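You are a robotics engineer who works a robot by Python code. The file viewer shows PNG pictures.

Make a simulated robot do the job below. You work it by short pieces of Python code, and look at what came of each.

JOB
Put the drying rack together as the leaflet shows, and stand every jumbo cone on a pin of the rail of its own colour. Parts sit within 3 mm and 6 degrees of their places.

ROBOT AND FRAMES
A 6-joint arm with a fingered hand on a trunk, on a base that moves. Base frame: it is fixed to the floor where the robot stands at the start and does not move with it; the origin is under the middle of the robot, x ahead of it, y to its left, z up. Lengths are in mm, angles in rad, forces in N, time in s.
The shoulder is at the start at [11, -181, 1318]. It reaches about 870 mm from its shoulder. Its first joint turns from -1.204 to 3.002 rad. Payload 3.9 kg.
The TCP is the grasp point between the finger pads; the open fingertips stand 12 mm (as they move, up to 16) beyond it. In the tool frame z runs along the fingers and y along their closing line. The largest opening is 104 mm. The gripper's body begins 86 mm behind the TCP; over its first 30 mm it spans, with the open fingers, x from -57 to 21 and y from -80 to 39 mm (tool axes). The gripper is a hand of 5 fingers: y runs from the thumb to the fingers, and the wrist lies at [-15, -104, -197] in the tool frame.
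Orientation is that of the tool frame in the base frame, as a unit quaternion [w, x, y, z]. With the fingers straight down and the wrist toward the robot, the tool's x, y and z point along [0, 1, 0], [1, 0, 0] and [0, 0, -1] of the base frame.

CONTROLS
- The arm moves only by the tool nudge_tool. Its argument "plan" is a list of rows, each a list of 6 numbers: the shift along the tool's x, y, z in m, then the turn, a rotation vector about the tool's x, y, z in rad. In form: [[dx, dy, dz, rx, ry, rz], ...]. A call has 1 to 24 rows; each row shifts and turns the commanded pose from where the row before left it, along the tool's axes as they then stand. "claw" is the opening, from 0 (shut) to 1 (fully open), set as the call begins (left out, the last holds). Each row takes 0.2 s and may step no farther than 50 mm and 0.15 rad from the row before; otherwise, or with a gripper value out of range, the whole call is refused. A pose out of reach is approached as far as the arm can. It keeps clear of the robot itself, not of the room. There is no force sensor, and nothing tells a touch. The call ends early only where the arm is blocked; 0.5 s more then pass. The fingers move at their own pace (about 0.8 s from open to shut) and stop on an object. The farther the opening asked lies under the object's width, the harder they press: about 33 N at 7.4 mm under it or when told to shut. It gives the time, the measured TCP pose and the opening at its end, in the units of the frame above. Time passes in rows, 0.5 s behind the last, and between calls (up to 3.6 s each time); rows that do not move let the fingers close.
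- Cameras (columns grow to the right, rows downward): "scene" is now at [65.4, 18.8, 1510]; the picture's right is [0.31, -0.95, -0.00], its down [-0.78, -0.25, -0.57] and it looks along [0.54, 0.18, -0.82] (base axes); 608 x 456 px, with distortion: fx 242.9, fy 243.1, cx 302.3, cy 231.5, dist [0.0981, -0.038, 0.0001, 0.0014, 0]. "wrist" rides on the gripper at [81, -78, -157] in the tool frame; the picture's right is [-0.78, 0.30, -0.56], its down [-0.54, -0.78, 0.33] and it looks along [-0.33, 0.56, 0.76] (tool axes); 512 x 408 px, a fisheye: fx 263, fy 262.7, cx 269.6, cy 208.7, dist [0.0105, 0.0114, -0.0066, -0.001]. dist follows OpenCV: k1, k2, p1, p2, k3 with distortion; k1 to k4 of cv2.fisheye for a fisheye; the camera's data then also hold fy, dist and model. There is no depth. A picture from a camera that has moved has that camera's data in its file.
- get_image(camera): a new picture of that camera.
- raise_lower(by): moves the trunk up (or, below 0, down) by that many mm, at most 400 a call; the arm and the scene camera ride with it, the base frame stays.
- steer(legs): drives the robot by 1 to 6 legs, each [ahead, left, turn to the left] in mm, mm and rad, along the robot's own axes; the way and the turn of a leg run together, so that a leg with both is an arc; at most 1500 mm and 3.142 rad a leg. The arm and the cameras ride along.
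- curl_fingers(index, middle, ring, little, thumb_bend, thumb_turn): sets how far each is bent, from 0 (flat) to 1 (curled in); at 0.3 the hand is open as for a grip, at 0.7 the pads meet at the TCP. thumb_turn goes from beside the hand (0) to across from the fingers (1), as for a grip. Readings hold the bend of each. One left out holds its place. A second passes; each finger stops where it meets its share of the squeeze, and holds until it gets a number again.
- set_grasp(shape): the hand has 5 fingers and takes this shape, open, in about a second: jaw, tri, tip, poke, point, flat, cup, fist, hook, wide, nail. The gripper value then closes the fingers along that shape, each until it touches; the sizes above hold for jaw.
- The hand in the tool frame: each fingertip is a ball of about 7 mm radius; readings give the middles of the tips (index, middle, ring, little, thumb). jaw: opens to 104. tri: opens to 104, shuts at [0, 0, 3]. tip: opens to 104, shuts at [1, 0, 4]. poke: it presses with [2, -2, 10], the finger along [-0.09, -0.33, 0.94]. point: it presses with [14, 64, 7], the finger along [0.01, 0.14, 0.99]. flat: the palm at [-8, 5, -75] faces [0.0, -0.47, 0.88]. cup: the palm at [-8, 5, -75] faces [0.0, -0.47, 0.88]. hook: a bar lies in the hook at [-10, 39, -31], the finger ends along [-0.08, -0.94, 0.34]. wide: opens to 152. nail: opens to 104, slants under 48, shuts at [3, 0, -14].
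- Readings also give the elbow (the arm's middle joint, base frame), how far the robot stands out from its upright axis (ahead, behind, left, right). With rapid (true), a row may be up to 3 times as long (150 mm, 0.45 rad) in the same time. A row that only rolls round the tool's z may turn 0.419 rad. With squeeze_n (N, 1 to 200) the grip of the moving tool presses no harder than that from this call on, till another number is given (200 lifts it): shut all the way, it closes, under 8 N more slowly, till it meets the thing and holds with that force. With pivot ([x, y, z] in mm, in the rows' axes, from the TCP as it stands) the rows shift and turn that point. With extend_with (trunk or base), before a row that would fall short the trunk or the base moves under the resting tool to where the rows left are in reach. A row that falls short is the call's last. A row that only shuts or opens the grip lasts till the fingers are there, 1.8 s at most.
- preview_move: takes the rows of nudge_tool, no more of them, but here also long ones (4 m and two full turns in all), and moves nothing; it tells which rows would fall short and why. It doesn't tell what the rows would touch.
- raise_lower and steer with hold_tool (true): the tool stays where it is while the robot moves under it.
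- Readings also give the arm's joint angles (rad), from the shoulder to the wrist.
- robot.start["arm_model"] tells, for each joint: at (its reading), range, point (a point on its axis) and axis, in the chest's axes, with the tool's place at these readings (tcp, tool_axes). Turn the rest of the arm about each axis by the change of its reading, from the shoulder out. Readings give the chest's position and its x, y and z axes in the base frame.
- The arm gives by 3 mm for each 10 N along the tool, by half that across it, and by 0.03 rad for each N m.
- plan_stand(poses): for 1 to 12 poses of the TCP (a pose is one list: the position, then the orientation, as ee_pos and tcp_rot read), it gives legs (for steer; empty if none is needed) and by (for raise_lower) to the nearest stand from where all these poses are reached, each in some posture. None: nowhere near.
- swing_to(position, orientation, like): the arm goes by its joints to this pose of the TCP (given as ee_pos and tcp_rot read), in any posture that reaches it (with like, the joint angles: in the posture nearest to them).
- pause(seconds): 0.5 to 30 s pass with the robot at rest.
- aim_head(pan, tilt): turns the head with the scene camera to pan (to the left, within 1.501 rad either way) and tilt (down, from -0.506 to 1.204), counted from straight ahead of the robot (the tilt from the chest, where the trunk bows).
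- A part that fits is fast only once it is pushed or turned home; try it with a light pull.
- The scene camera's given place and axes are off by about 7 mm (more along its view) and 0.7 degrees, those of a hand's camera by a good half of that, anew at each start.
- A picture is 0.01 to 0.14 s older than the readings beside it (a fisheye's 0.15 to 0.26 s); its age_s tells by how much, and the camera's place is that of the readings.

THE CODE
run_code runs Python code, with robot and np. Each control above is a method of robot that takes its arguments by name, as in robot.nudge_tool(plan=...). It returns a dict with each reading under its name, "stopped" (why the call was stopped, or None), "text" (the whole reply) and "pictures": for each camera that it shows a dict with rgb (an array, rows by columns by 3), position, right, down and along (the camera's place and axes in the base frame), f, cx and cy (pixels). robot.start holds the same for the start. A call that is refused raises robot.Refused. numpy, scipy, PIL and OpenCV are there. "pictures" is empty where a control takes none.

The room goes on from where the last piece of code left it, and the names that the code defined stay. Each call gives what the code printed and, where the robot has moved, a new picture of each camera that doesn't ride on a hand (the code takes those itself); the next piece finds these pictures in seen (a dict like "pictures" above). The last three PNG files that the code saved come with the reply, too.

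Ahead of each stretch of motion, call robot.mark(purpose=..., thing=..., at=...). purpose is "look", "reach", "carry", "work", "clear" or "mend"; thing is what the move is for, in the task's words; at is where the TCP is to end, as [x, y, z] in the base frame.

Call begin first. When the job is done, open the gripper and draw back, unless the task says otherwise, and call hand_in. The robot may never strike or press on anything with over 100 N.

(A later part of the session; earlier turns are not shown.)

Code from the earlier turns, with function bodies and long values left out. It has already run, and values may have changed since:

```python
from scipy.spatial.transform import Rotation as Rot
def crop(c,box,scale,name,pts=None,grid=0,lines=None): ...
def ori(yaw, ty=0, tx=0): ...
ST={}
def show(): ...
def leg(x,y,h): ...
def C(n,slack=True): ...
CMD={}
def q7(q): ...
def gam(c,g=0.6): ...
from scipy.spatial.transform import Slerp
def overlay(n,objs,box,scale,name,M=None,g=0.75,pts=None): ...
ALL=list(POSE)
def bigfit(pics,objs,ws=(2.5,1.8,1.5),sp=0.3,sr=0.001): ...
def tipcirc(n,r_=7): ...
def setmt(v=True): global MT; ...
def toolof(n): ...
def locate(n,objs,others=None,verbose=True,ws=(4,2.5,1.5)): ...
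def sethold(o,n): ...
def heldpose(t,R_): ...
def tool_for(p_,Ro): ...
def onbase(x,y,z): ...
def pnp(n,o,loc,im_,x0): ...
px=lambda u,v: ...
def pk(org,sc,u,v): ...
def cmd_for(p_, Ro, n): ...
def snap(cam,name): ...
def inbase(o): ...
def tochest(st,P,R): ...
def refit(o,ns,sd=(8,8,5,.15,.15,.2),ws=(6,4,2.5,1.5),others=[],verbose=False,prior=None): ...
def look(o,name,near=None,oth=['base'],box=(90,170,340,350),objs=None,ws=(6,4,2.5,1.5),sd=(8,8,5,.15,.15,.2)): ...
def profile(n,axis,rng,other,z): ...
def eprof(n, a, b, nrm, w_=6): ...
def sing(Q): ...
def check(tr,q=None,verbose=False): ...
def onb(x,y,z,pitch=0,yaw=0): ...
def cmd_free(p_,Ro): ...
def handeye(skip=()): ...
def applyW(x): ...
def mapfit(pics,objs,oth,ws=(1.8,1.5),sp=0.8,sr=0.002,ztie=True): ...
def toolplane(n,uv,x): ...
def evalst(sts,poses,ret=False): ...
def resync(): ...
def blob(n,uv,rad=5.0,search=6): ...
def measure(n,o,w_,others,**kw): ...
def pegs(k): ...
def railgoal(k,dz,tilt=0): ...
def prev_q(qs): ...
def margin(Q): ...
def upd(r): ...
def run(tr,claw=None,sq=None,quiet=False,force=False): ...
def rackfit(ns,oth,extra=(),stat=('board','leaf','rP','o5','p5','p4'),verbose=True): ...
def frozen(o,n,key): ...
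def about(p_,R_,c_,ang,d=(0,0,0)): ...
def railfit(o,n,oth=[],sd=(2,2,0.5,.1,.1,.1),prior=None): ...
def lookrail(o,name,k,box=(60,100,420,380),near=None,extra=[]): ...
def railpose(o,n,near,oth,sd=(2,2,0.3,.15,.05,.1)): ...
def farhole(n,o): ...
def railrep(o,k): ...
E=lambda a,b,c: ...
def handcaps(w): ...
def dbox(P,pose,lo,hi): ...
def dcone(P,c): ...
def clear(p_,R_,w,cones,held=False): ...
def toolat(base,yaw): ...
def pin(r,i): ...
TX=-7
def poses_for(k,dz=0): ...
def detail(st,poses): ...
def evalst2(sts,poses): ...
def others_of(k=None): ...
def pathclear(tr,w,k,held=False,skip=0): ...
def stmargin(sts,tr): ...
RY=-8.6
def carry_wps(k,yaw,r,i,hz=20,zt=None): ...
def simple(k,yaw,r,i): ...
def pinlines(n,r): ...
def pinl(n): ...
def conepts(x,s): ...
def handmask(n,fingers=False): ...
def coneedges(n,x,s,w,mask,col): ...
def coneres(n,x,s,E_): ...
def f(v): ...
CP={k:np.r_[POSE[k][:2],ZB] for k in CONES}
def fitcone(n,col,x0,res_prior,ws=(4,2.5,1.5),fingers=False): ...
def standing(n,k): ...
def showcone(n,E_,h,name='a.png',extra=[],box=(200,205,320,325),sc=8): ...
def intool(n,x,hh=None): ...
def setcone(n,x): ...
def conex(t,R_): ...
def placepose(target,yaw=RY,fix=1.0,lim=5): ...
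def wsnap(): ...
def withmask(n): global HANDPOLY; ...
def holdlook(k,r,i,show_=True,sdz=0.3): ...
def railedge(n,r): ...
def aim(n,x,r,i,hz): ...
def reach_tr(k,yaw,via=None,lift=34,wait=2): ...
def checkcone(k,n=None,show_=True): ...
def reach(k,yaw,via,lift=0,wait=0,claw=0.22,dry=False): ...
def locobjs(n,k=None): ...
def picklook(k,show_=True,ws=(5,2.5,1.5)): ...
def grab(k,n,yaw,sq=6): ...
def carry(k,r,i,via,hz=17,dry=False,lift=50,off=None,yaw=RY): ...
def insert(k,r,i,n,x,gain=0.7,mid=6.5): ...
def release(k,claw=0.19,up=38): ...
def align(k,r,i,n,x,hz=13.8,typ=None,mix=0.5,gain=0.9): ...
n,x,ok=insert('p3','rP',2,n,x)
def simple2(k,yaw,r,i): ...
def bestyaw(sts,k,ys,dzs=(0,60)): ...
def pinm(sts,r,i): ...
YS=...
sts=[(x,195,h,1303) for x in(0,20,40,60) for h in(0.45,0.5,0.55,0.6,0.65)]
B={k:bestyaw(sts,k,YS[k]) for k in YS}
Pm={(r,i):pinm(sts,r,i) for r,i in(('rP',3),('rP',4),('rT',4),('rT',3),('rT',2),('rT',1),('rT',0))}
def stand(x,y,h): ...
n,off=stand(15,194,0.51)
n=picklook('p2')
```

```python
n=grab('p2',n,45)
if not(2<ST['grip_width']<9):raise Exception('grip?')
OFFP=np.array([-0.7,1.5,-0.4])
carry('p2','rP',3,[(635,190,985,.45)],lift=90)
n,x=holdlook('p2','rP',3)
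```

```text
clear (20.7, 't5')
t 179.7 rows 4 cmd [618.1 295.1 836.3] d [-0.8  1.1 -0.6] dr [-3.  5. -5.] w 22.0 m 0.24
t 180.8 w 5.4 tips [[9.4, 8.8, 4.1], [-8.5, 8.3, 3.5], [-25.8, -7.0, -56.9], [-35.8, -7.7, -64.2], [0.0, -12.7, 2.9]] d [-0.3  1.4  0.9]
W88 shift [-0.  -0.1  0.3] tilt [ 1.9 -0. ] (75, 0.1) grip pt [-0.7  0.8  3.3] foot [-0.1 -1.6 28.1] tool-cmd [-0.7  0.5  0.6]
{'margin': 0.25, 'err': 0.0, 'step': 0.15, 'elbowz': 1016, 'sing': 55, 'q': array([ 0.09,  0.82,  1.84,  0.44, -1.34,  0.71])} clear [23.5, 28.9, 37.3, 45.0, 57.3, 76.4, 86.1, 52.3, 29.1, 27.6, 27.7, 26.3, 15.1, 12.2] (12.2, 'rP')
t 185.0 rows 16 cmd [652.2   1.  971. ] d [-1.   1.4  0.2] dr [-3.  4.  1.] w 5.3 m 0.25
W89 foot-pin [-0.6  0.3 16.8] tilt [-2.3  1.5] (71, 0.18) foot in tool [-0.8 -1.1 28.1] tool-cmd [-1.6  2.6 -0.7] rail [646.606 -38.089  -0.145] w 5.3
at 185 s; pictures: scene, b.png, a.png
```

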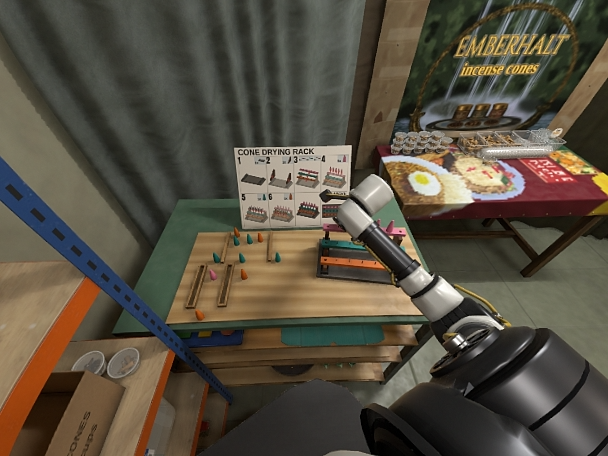

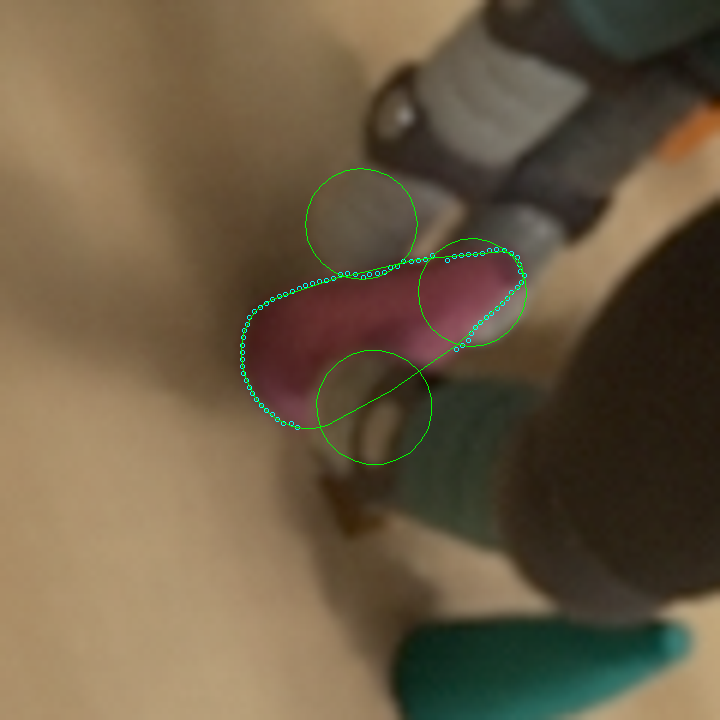

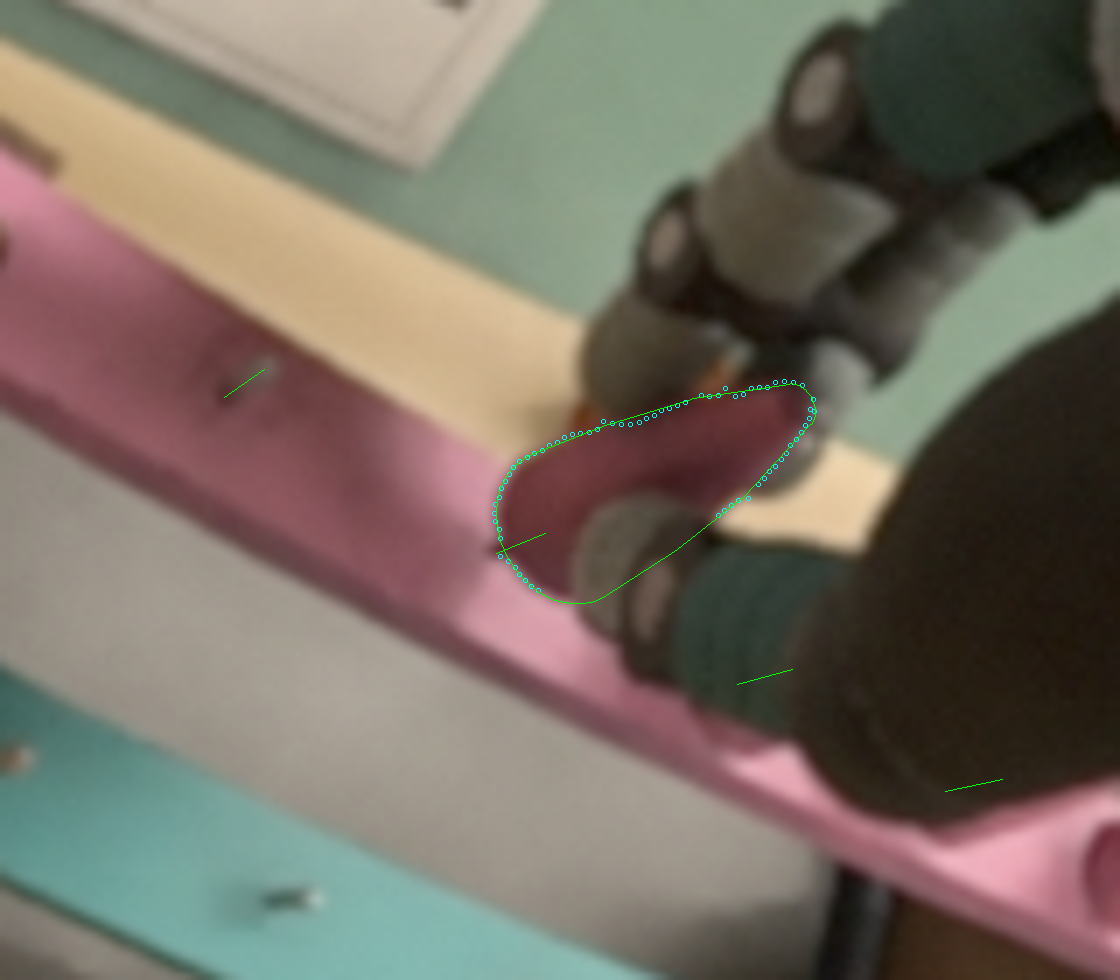

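```python
n,x,ok=insert('p2','rP',3,n,x);print(ok)
if ok:
    n0=release('p2');crop(gam(C(n0),.7),(120,170,360,350),4,'c.png')
    OFF0=np.array([-0.7,0.5,0.4])
    for y in(75,82,90):tr=reach('p1',y,via=[(650,120,985,.2),(590,380,935,.9)],dry=True);print(check([toolat(CP['p1'],y)],q=check(tr)['q']))
```

```text
t 186.3 rows 6 cmd [652.6   0.7 960.7] d [-0.9  0.2 -1. ] dr [-3.  4.  1.] w 6.6 m 0.67
W90 foot-pin [0.5 0.9 7.5] tilt [0.9 0.3] (61, 0.16) foot in tool [ 0.4 -0.9 27.6] tool-cmd [-1.2  2.2 -0.2] rail [646.555 -38.112  -0.144] w 6.6
  in-hand shift 1.3 turn 3.4
t 187.2 rows 4 cmd [652.4   0.4 952.6] d [-0.5  2.   1. ] dr [-3.  1.  1.] w 7.1 m 0.69
W91 foot-pin [ 0.4  0.8 -0.1] tilt [1.2 0.6] (60, 0.15) foot in tool [ 0.2 -0.6 27.4] tool-cmd [-1.5  2.5  0.1] rail [646.508 -38.201  -0.144] w 7.1
True
t 188.6 rows 5 cmd [652.4   0.4 990.6] d [0.1 0.5 0.1] dr [-3.  4. -0.] w 20.5 m 0.62
W92 p2 on rP 3 [0.  0.2 0.5] [0.2 0.1] (73, 0.13)
{'margin': 0.06, 'err': 0.0, 'step': 0.23, 'elbowz': 1021, 'sing': 58, 'q': array([ 0.68, -0.19,  1.06,  0.38, -1.3 , -0.88])} clear [15.2, 20.5, 46.6, 50.5, 61.9, 83.5, 104.1, 93.8, 91.6, 87.7, 77.3, 64.4, 41.6, 26.1, 13.2, 11.2] (11.2, 'p1')
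{'margin': 0.07, 'err': 0.0, 'step': 0.11, 'elbowz': 1070, 'sing': 71, 'q': array([ 0.69, -0.18,  0.95,  0.4 , -1.21, -0.92])}
{'margin': 0.09, 'err': 0.0, 'step': 0.23, 'elbowz': 1024, 'sing': 58, 'q': array([ 0.74, -0.17,  0.97,  0.45, -1.34, -1.  ])} clear [15.3, 21.3, 49.7, 50.7, 63.3, 84.6, 103.8, 93.7, 91.4, 88.8, 78.3, 66.2, 43.1, 26.7, 13.4, 11.3] (11.3, 'p1')
{'margin': 0.11, 'err': 0.0, 'step': 0.11, 'elbowz': 1083, 'sing': 59, 'q': array([ 0.75, -0.16,  0.86,  0.47, -1.25, -1.05])}
{'margin': 0.13, 'err': 0.0, 'step': 0.24, 'elbowz': 1026, 'sing': 56, 'q': array([ 0.81, -0.15,  0.85,  0.52, -1.38, -1.14])} clear [15.2, 21.1, 48.8, 50.7, 60.8, 78.7, 100.7, 97.6, 91.6, 90.9, 86.1, 77.9, 66.2, 42.2, 26.5, 13.4, 11.4] (11.4, 'p1')
{'margin': 0.15, 'err': 0.0, 'step': 0.15, 'elbowz': 1105, 'sing': 41, 'q': array([ 0.84, -0.14,  0.7 ,  0.54, -1.27, -1.21])}
at 189 s; pictures: scene, a.png, c.png
```

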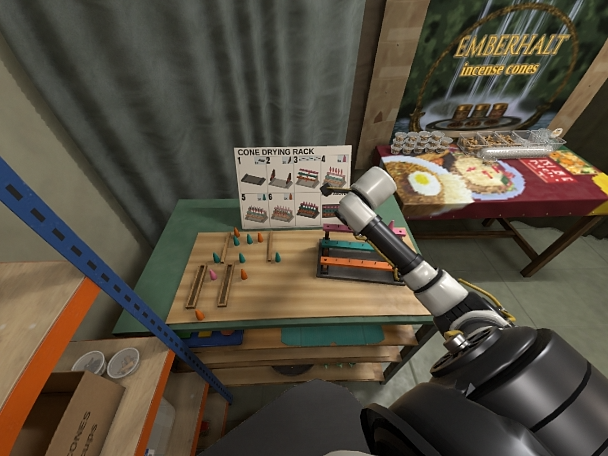

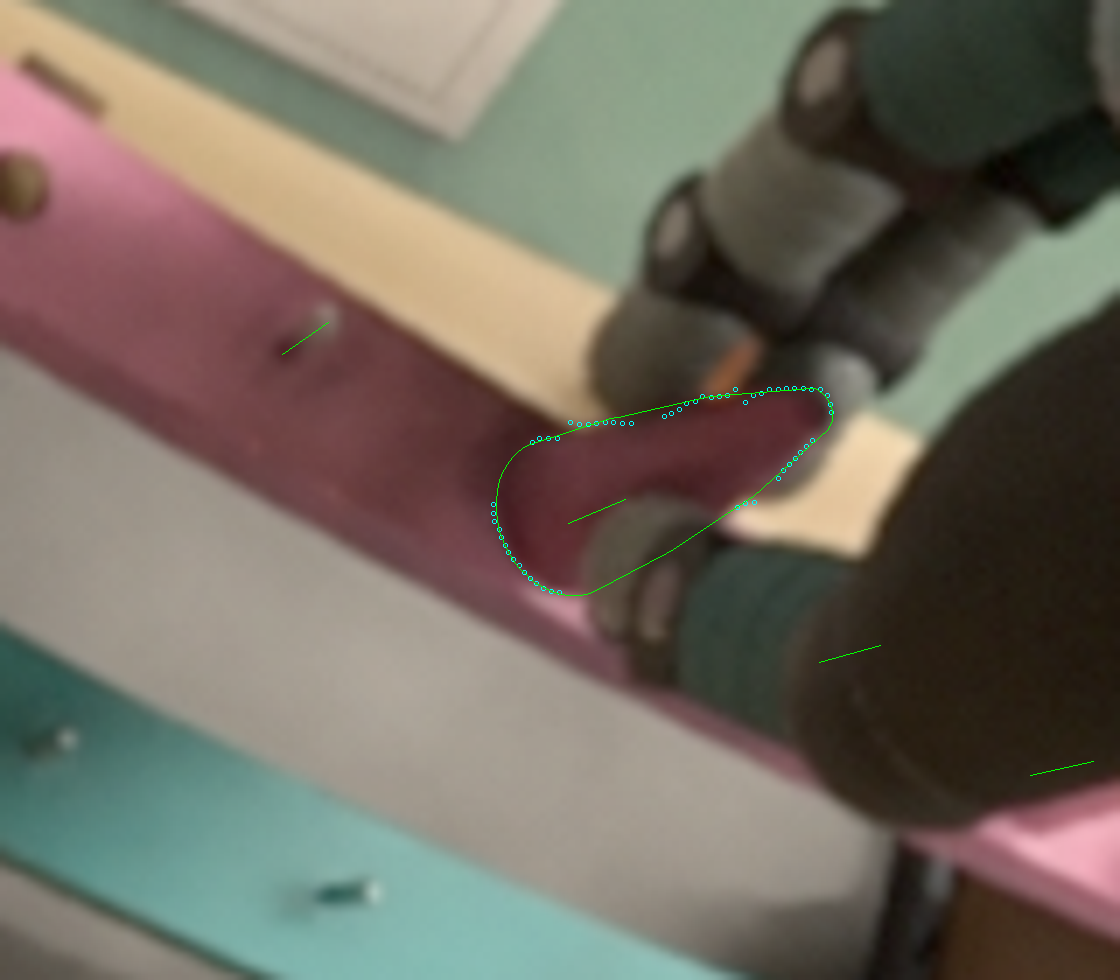

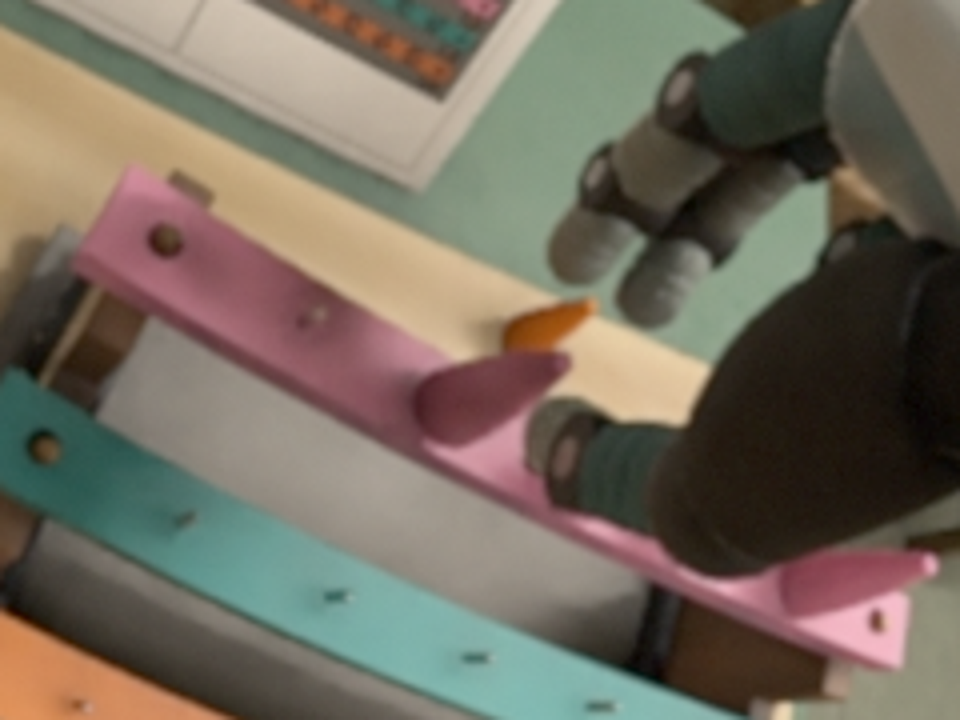

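```python
reach('p1',82,via=[(650,120,985,.2),(590,380,935,.9)])
n=picklook('p1')
```

```text
{'margin': 0.09, 'err': 0.0, 'step': 0.23, 'elbowz': 1024, 'sing': 58, 'q': array([ 0.74, -0.17,  0.97,  0.45, -1.34, -1.  ])} clear [15.3, 21.3, 49.7, 50.7, 63.3, 84.6, 103.8, 93.7, 91.4, 88.8, 78.3, 66.2, 43.1, 26.7, 13.4, 11.3] (11.3, 'p1')
t 193.0 rows 18 cmd [558.9 450.7 866.4] d [-0.6  1.2 -0.7] dr [ 0.  1. -5.] w 23.5 m 0.09
W93 p1 moved [-0.1 -0.1] (78, 0.18) in tool [ 1.3 -3.5 31.7] tool-cmd [ 0.6  1.5 -1. ] loc 339 0.14
at 193 s; pictures: scene, a.png
```

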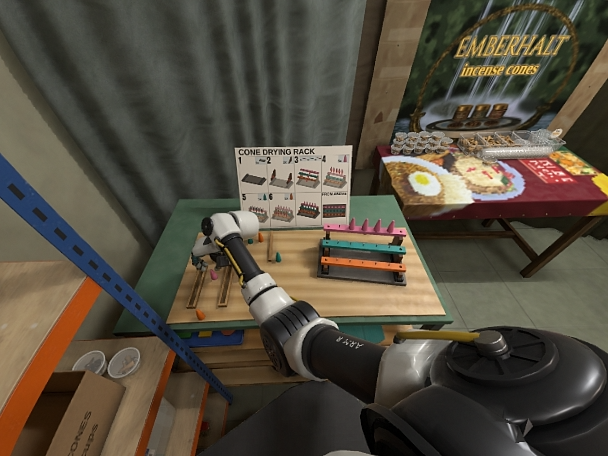

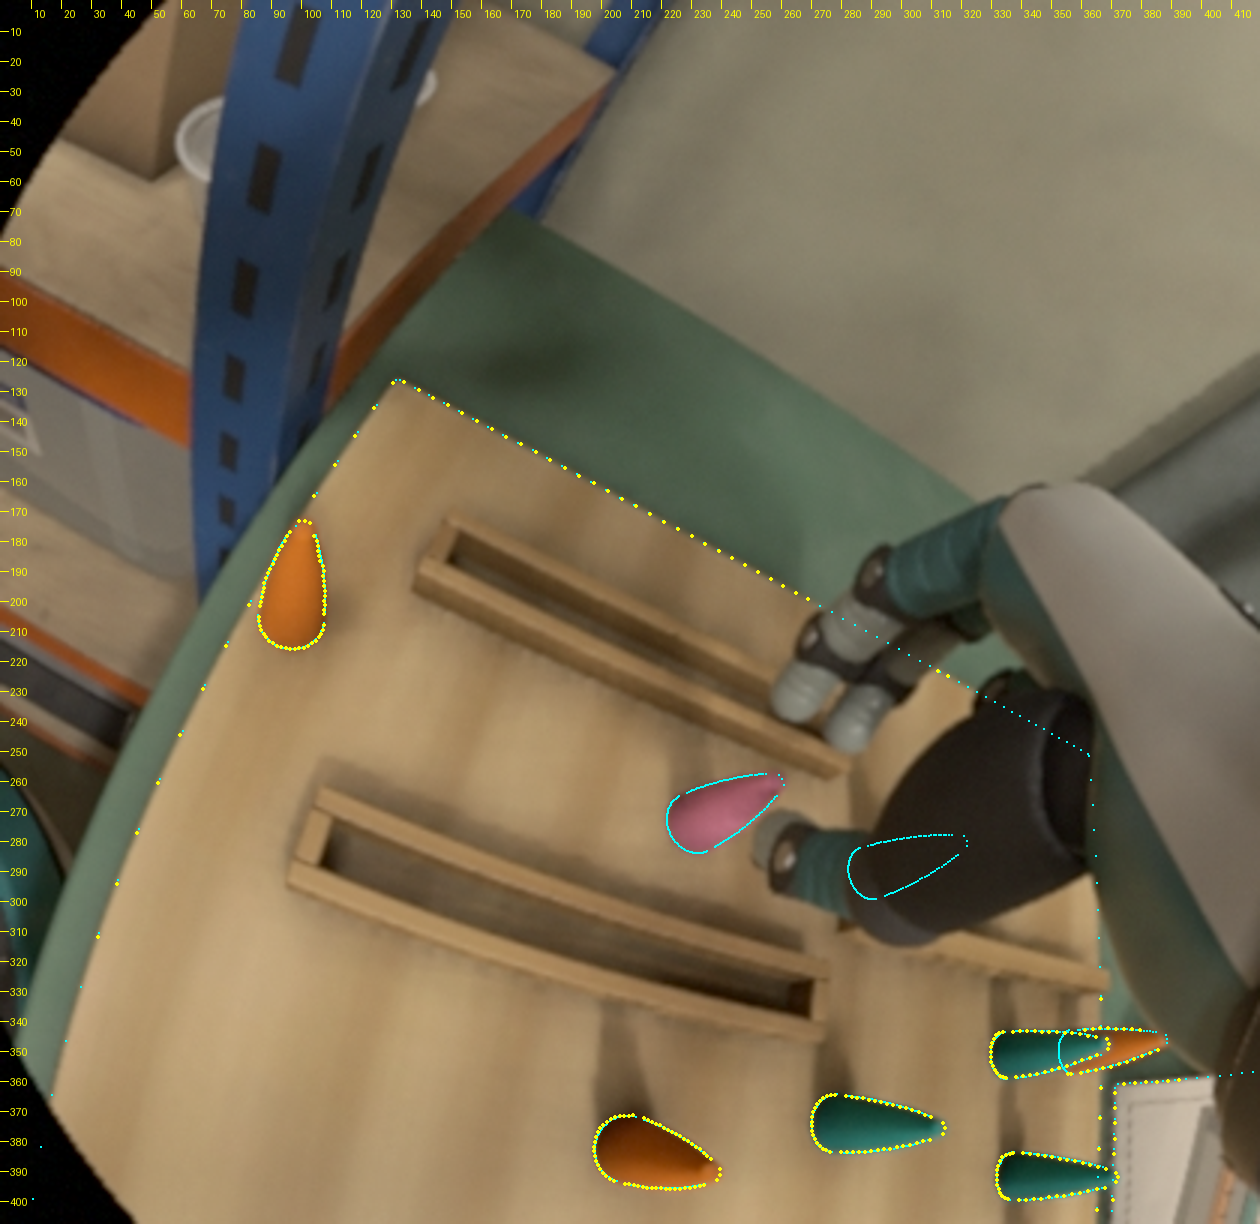

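```python
n=grab('p1',n,82)
if not(2<ST['grip_width']<9):raise Exception('grip?')
OFFP=np.array([-1.1,2.2,-0.5])
carry('p1','rP',4,[(590,370,945,.12),(645,170,985,.72)],lift=75)
n,x=holdlook('p1','rP',4)
```

```text
clear (34.0, 't1')
t 194.1 rows 4 cmd [557.4 449.6 837.5] d [ 0.5  1.  -0.1] dr [ 0.  1. -5.] w 23.5 m 0.1
t 195.7 w 6.1 tips [[8.3, 8.9, 4.6], [-8.9, 9.1, 4.6], [-25.0, -7.2, -60.3], [-36.9, -8.2, -66.0], [-0.3, -11.0, 2.8]] d [0.4 1.2 0. ]
W94 shift [0.1 0.2 0.3] tilt [2.1 0.1] (75, 0.13) grip pt [-0.7  2.2  3.1] foot [-0.6  0.1 28. ] tool-cmd [-0.1  0.  -0.9]
{'margin': 0.09, 'err': 0.0, 'step': 0.15, 'elbowz': 1026, 'sing': 68, 'q': array([ 0.22,  0.65,  1.81,  0.33, -1.43,  0.62])} clear [38.6, 48.9, 55.8, 63.4, 64.0, 63.8, 73.2, 86.5, 81.6, 82.9, 91.9, 82.7, 51.3, 28.0, 27.4, 26.3, 15.0, 12.0] (12.0, 'rP')
t 200.4 rows 20 cmd [656.7  39.9 970.8] d [-0.   1.1 -0.7] dr [-0. -4. -2.] w 6.6 m 0.09
W95 foot-pin [ 0.6 -0.3 16.9] tilt [-0.  -0.4] (69, 0.18) foot in tool [-0.4 -0.3 28.1] tool-cmd [-0.2  1.6 -0.6] rail [646.618 -38.076  -0.145] w 6.6
at 200 s; pictures: scene, b.png, a.png
```

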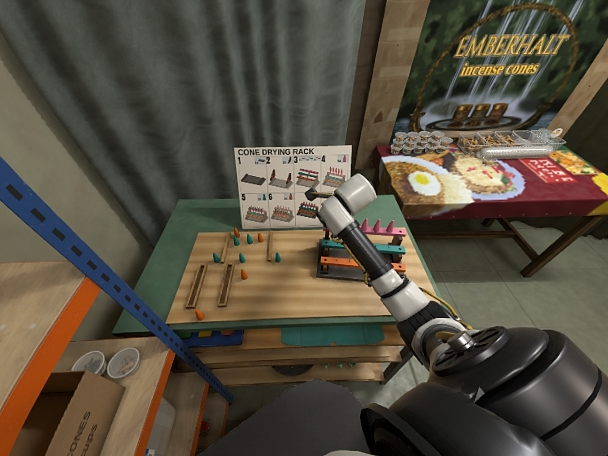

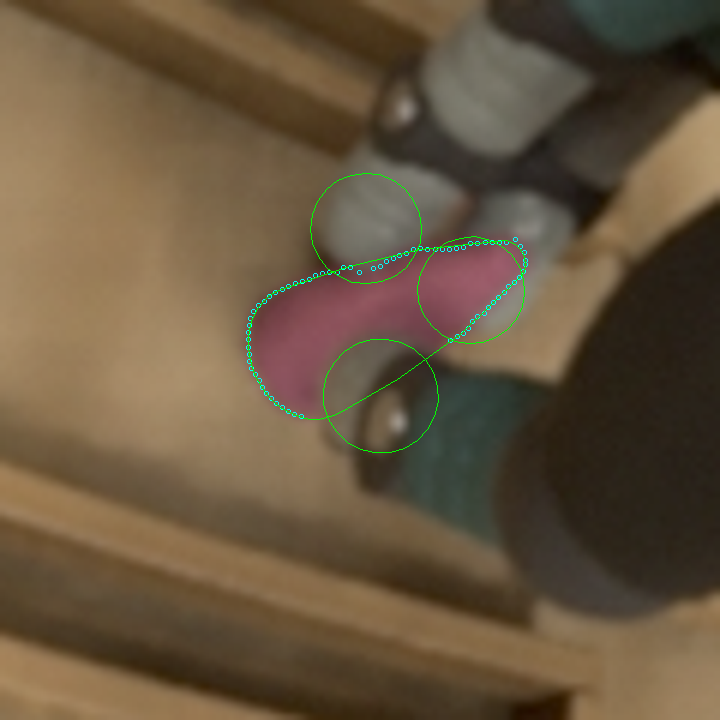

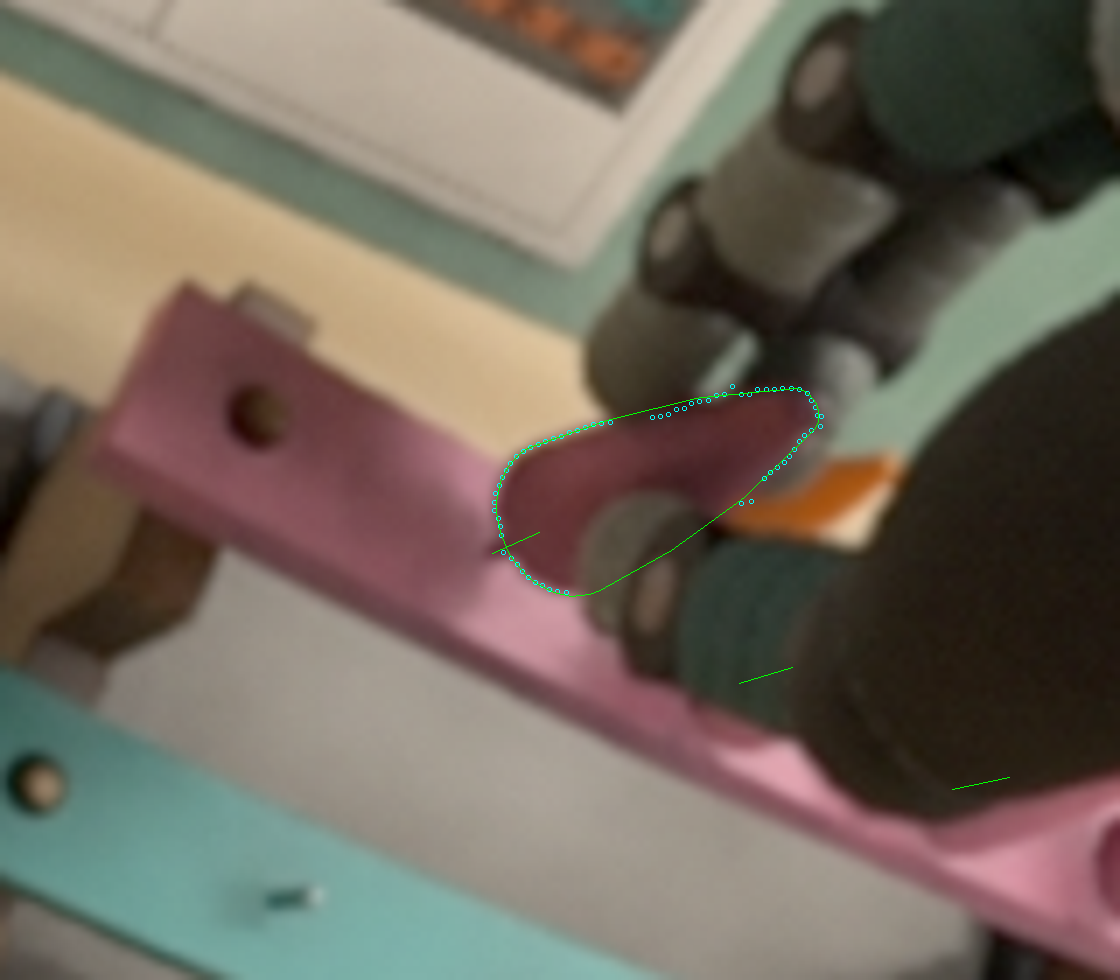

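```python
n,x,ok=insert('p1','rP',4,n,x,gain=0.4);print(ok)
if ok:
    n0=release('p1');crop(gam(C(n0),.7),(120,170,400,380),4,'c.png')
    OFF0=np.array([0.0,0.8,-0.4])
    for y in(45,52,60):tr=reach('t1',y,via=[(655,150,985,.2),(635,390,935,.9)],dry=True);print(check([toolat(CP['t1'],y)],q=check(tr)['q']))
```

```text
t 201.7 rows 6 cmd [656.5  40.  960.5] d [-0.   0.4 -0.8] dr [ 4. -3. -0.] w 6.6 m 0.57
W96 foot-pin [-0.2 -0.2  6.9] tilt [ 0.3 -0.3] (58, 0.15) foot in tool [-0.3 -0.3 28.5] tool-cmd [-0.8  1.7  0.2] rail [646.623 -37.941  -0.145] w 6.6
  in-hand shift 0.4 turn 0.2
t 202.6 rows 4 cmd [656.6  40.  953. ] d [0.  0.2 1.4] dr [ 3. -4. -0.] w 6.7 m 0.6
W97 foot-pin [-0.3  0.4  0.9] tilt [0.4 0. ] (59, 0.2) foot in tool [-0.4 -0.3 28.4] tool-cmd [-0.8  2.4  1.5] rail [646.641 -37.883  -0.145] w 6.7
True
t 204.1 rows 5 cmd [656.6  40.  991. ] d [-1.  -0.2 -0.3] dr [ 4. -3. -0.] w 21.2 m 0.52
W98 p1 on rP 4 [-0.2 -0.7  0.2] [0.1 0.3] (76, 0.15)
{'margin': 0.07, 'err': 0.0, 'step': 0.22, 'elbowz': 1025, 'sing': 70, 'q': array([ 0.76, -0.2 ,  0.86,  0.09, -0.98, -0.36])} clear [15.3, 19.7, 47.3, 66.7, 98.4, 97.3, 95.0, 83.8, 64.9, 46.6, 27.5, 14.0, 11.8] (11.8, 't1')
{'margin': 0.09, 'err': 0.0, 'step': 0.14, 'elbowz': 1094, 'sing': 58, 'q': array([ 0.79, -0.19,  0.72,  0.11, -0.87, -0.38])}
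{'margin': 0.1, 'err': 0.0, 'step': 0.22, 'elbowz': 1026, 'sing': 64, 'q': array([ 0.8 , -0.17,  0.82,  0.21, -1.01, -0.51])} clear [15.3, 19.8, 47.6, 67.1, 97.7, 97.3, 94.8, 84.4, 64.8, 46.2, 27.7, 14.1, 11.9] (11.9, 't1')
{'margin': 0.13, 'err': 0.0, 'step': 0.16, 'elbowz': 1104, 'sing': 48, 'q': array([ 0.83, -0.16,  0.66,  0.24, -0.89, -0.55])}
{'margin': 0.15, 'err': 0.0, 'step': 0.23, 'elbowz': 1026, 'sing': 52, 'q': array([ 0.86, -0.14,  0.74,  0.33, -1.05, -0.69])} clear [15.4, 19.5, 46.1, 64.9, 90.5, 102.0, 94.8, 95.5, 80.5, 63.5, 44.7, 27.3, 14.0, 12.0] (12.0, 't1')
{'margin': 0.18, 'err': 0.0, 'step': 0.2, 'elbowz': 1124, 'sing': 30, 'q': array([ 0.91, -0.14,  0.54,  0.37, -0.91, -0.75])}
at 204 s; pictures: scene, a.png, c.png
```

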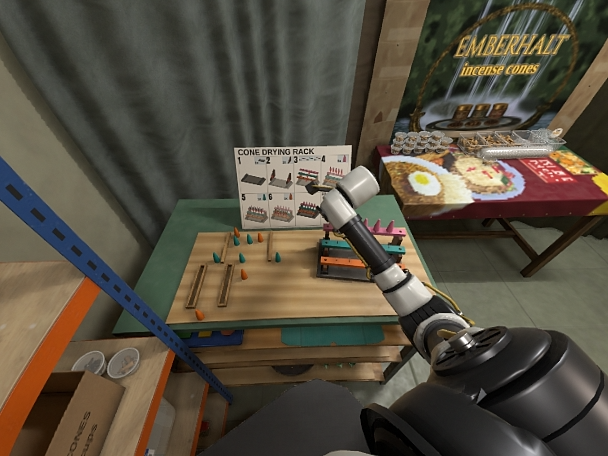

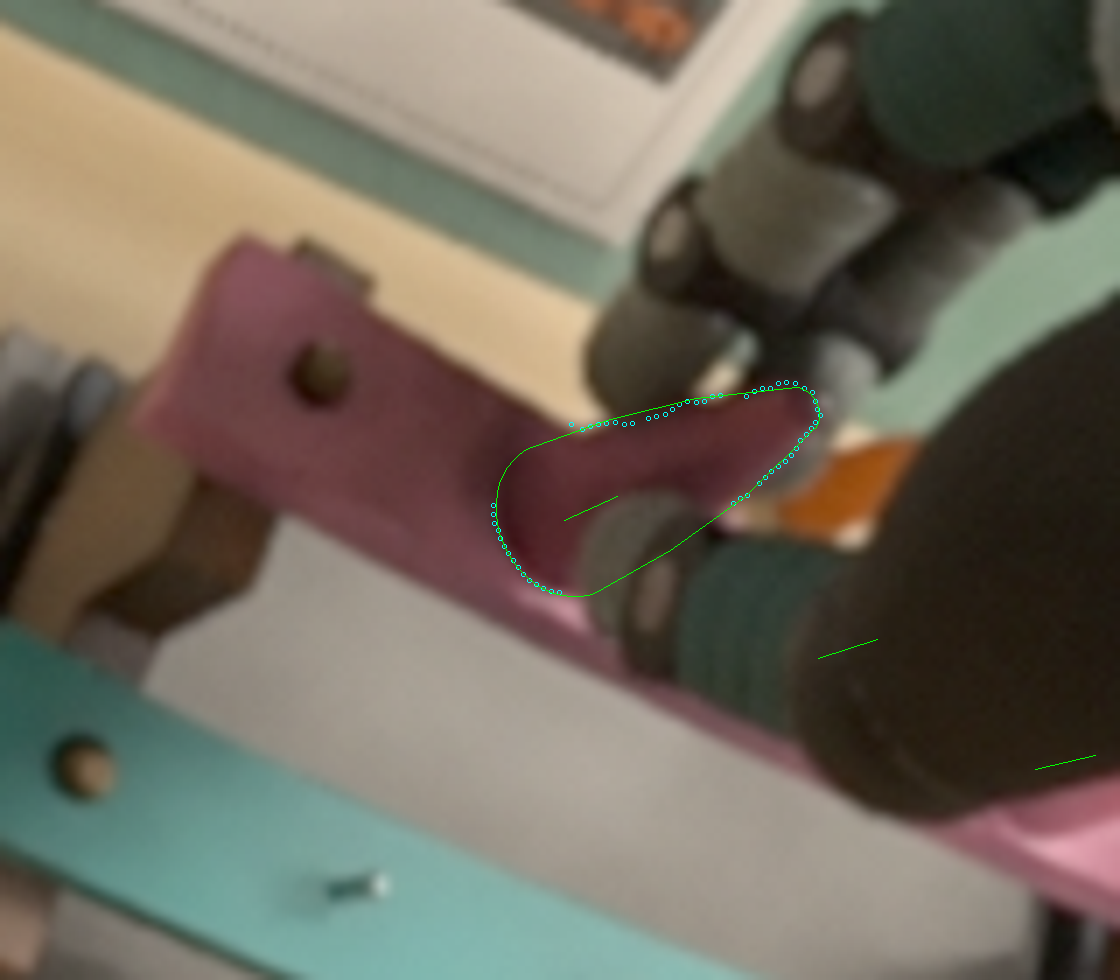

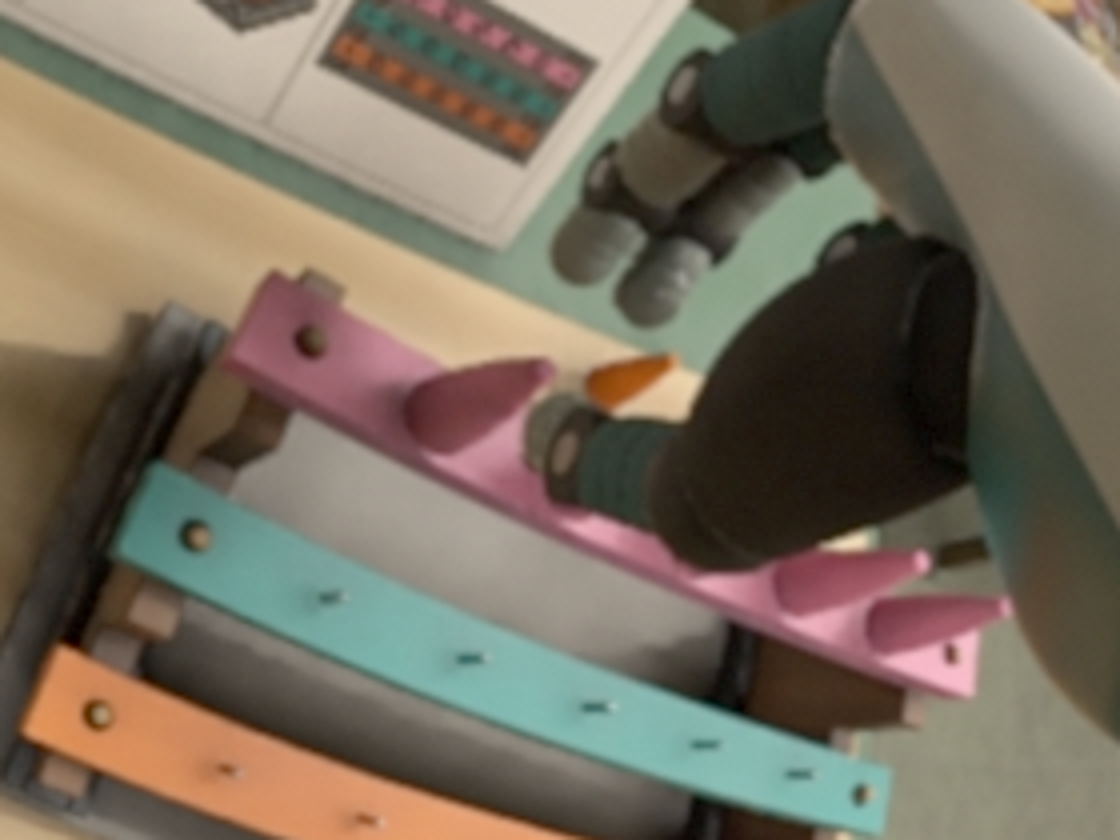

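```python
TX=-8;R0C=ori(0,0,TX)
reach('t1',52,via=[(655,150,985,.2),(635,390,935,.9)])
n=picklook('t1')
```

```text
{'margin': 0.1, 'err': 0.0, 'step': 0.22, 'elbowz': 1025, 'sing': 67, 'q': array([ 0.78, -0.17,  0.84,  0.22, -1.01, -0.52])} clear [15.4, 19.8, 47.6, 67.2, 97.6, 97.2, 94.6, 84.1, 64.6, 46.5, 27.4, 13.8, 11.7] (11.7, 't1')
t 207.7 rows 15 cmd [625.6 454.3 867.2] d [-0.4  0.3  0.2] dr [-3.  5. -0.] w 23.3 m 0.1
W99 t1 moved [0.3 0.1] (76, 0.12) in tool [ 0.  -1.6 32.8] tool-cmd [-0.3 -0.  -1. ] loc 247 0.15
at 208 s; pictures: scene, a.png
```

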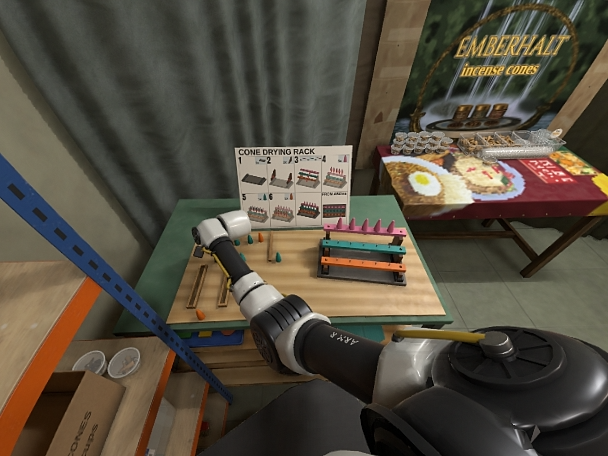

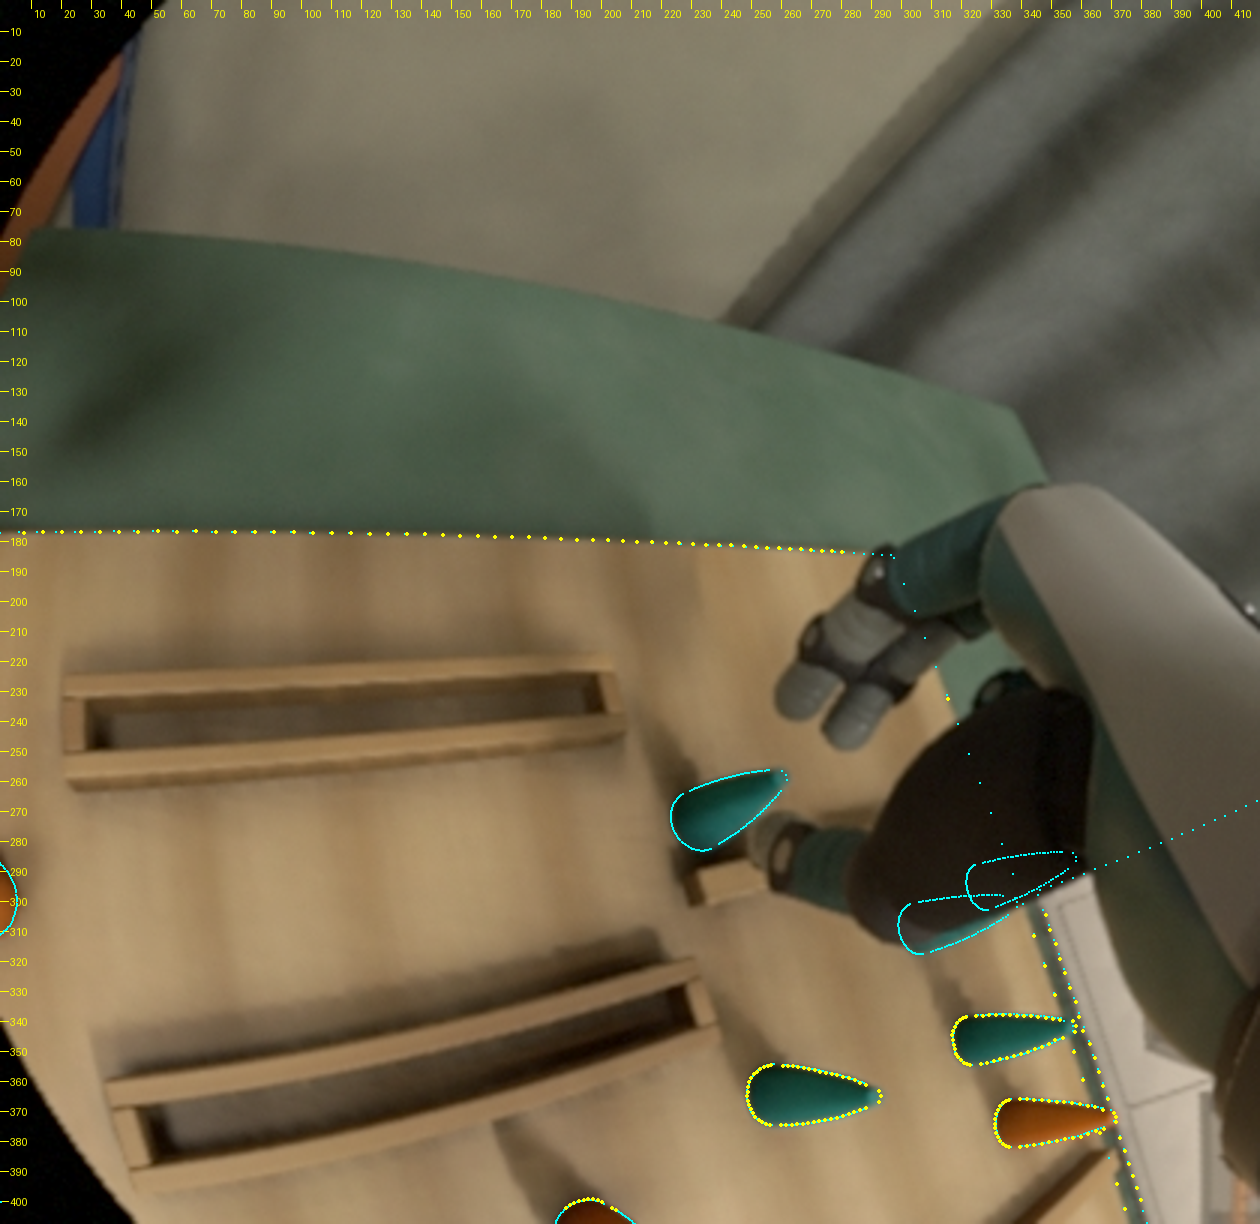

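```python
n=grab('t1',n,52)
if not(2<ST['grip_width']<9):raise Exception('grip?')
OFFP=np.array([-0.8,2.0,-0.5])
tr=carry('t1','rT',4,[(620,360,935,.15),(600,130,958,.9)],lift=75,dry=True);print(np.array([t[0] for t in tr]).round())
try:overlay(n,['hA','hB'],(0,150,420,408),3,'c.png')
except Exception as e:print(e)
```

```text
clear (45.2, 't2')
t 208.9 rows 4 cmd [626.2 455.3 837.6] d [-0.3 -0.3  0.7] dr [-3.  5. -0.] w 23.3 m 0.11
t 210.4 w 7.4 tips [[8.7, 12.2, 3.8], [-7.5, 9.3, 4.0], [-24.6, -6.6, -60.0], [-36.7, -7.4, -66.4], [0.6, -10.5, 3.1]] d [-0.6  0.   0.7]
W100 shift [0.8 3.  0.2] tilt [-0.7  0.9] (77, 0.1) grip pt [1.2 4.  4.1] foot [ 1.2  0.1 28.8] tool-cmd [ 0.2  0.4 -0.4]
{'margin': 0.1, 'err': 0.0, 'step': 0.18, 'elbowz': 997, 'sing': 59, 'q': array([-0.01,  0.63,  1.97,  0.2 , -1.33,  0.74])} clear [49.1, 58.3, 67.9, 59.4, 44.8, 46.6, 65.2, 60.9, 60.8, 74.7, 50.5, 29.9, 27.9, 20.9, 15.6, 12.6] (12.6, 'rT')
[[626. 455. 848.]
 [626. 455. 870.]
 [626. 450. 898.]
 [624. 425. 919.]
 [622. 385. 929.]
 [619. 345. 936.]
 [615. 306. 940.]
 [612. 266. 944.]
 [608. 226. 948.]
 [605. 186. 952.]
 [602. 146. 956.]
 [603. 106. 958.]
 [607.  71. 957.]
 [609.  48. 955.]
 [610.  46. 944.]
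 [610.  46. 941.]]
at 210 s; pictures: scene, b.png, c.png
```

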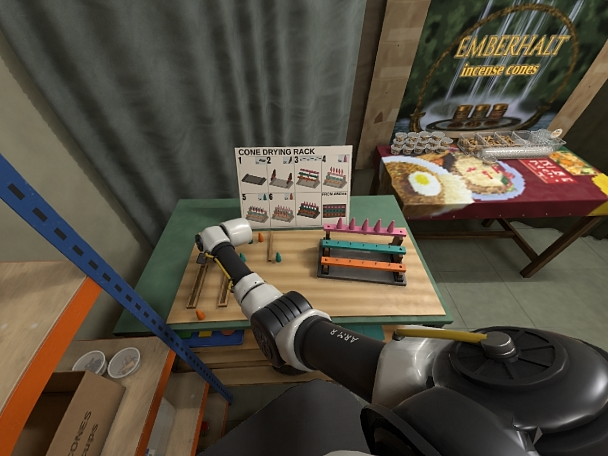

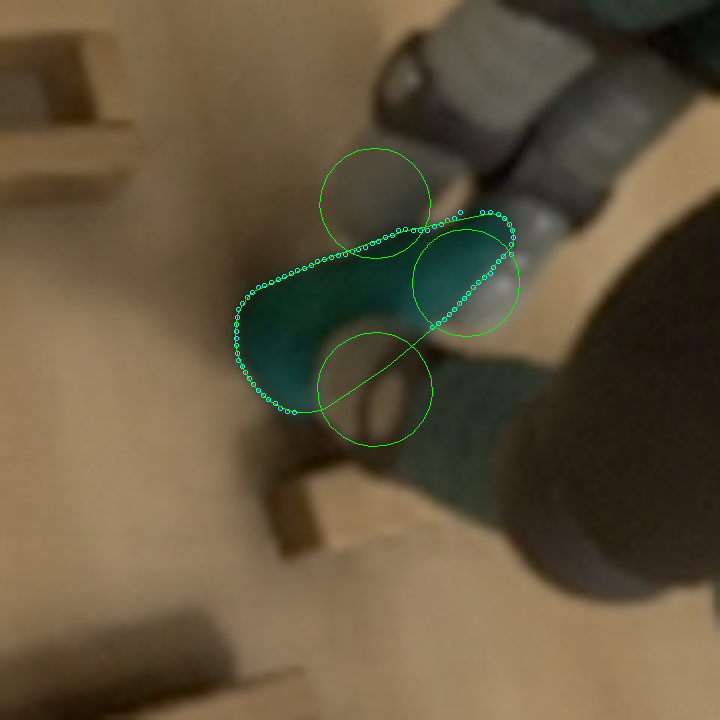

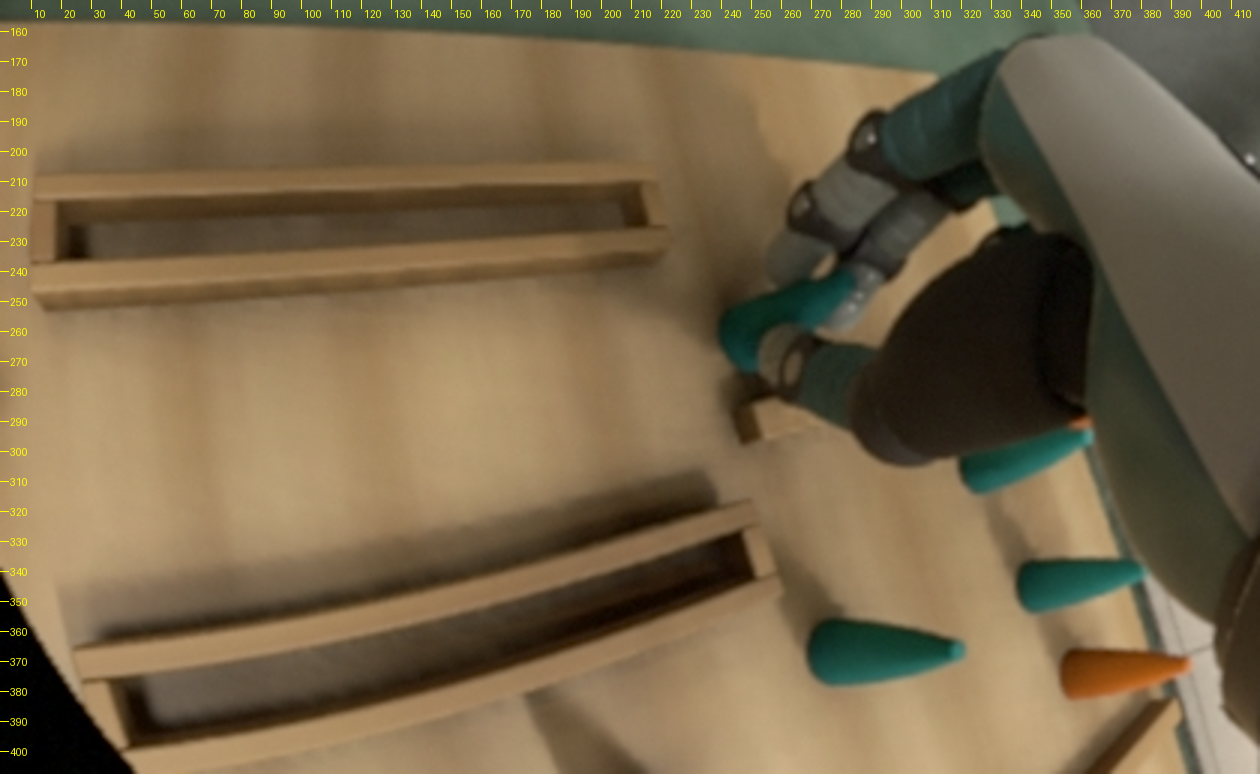

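```python
carry('t1','rT',4,[(620,360,935,.15),(600,130,958,.9)],lift=75)
n,x=holdlook('t1','rT',4)
def gap(n,k,w=18,dz=0):
    t,R_=toolof(n);d={j:c_ for j,c_ in others_of(k).items()};return clear(t-[0,0,dz],R_,w,d)
print('gap when down',gap(n,'t1',8,16),gap(n,'t1',19,16))
```

```text
{'margin': 0.1, 'err': 0.0, 'step': 0.18, 'elbowz': 997, 'sing': 59, 'q': array([-0.01,  0.63,  1.97,  0.2 , -1.33,  0.74])} clear [49.1, 58.3, 67.9, 59.4, 44.8, 46.6, 65.2, 60.9, 60.8, 74.7, 50.5, 29.9, 27.9, 20.9, 15.6, 12.6] (12.6, 'rT')
t 214.8 rows 18 cmd [609.6  46.  941. ] d [-2.  -0.6 -0.3] dr [-6.  2.  2.] w 4.6 m 0.1
W101 foot-pin [-1.1 -0.4 17.3] tilt [ 1.9 -2.7] (76, 0.14) foot in tool [ 2.5  0.3 28.9] tool-cmd [-2.1  0.1 -0.1] rail [601.144 -30.989  -0.156] w 4.6
gap when down (14.9, 'p1') (11.3, 'p1')
at 215 s; pictures: scene, a.png
```

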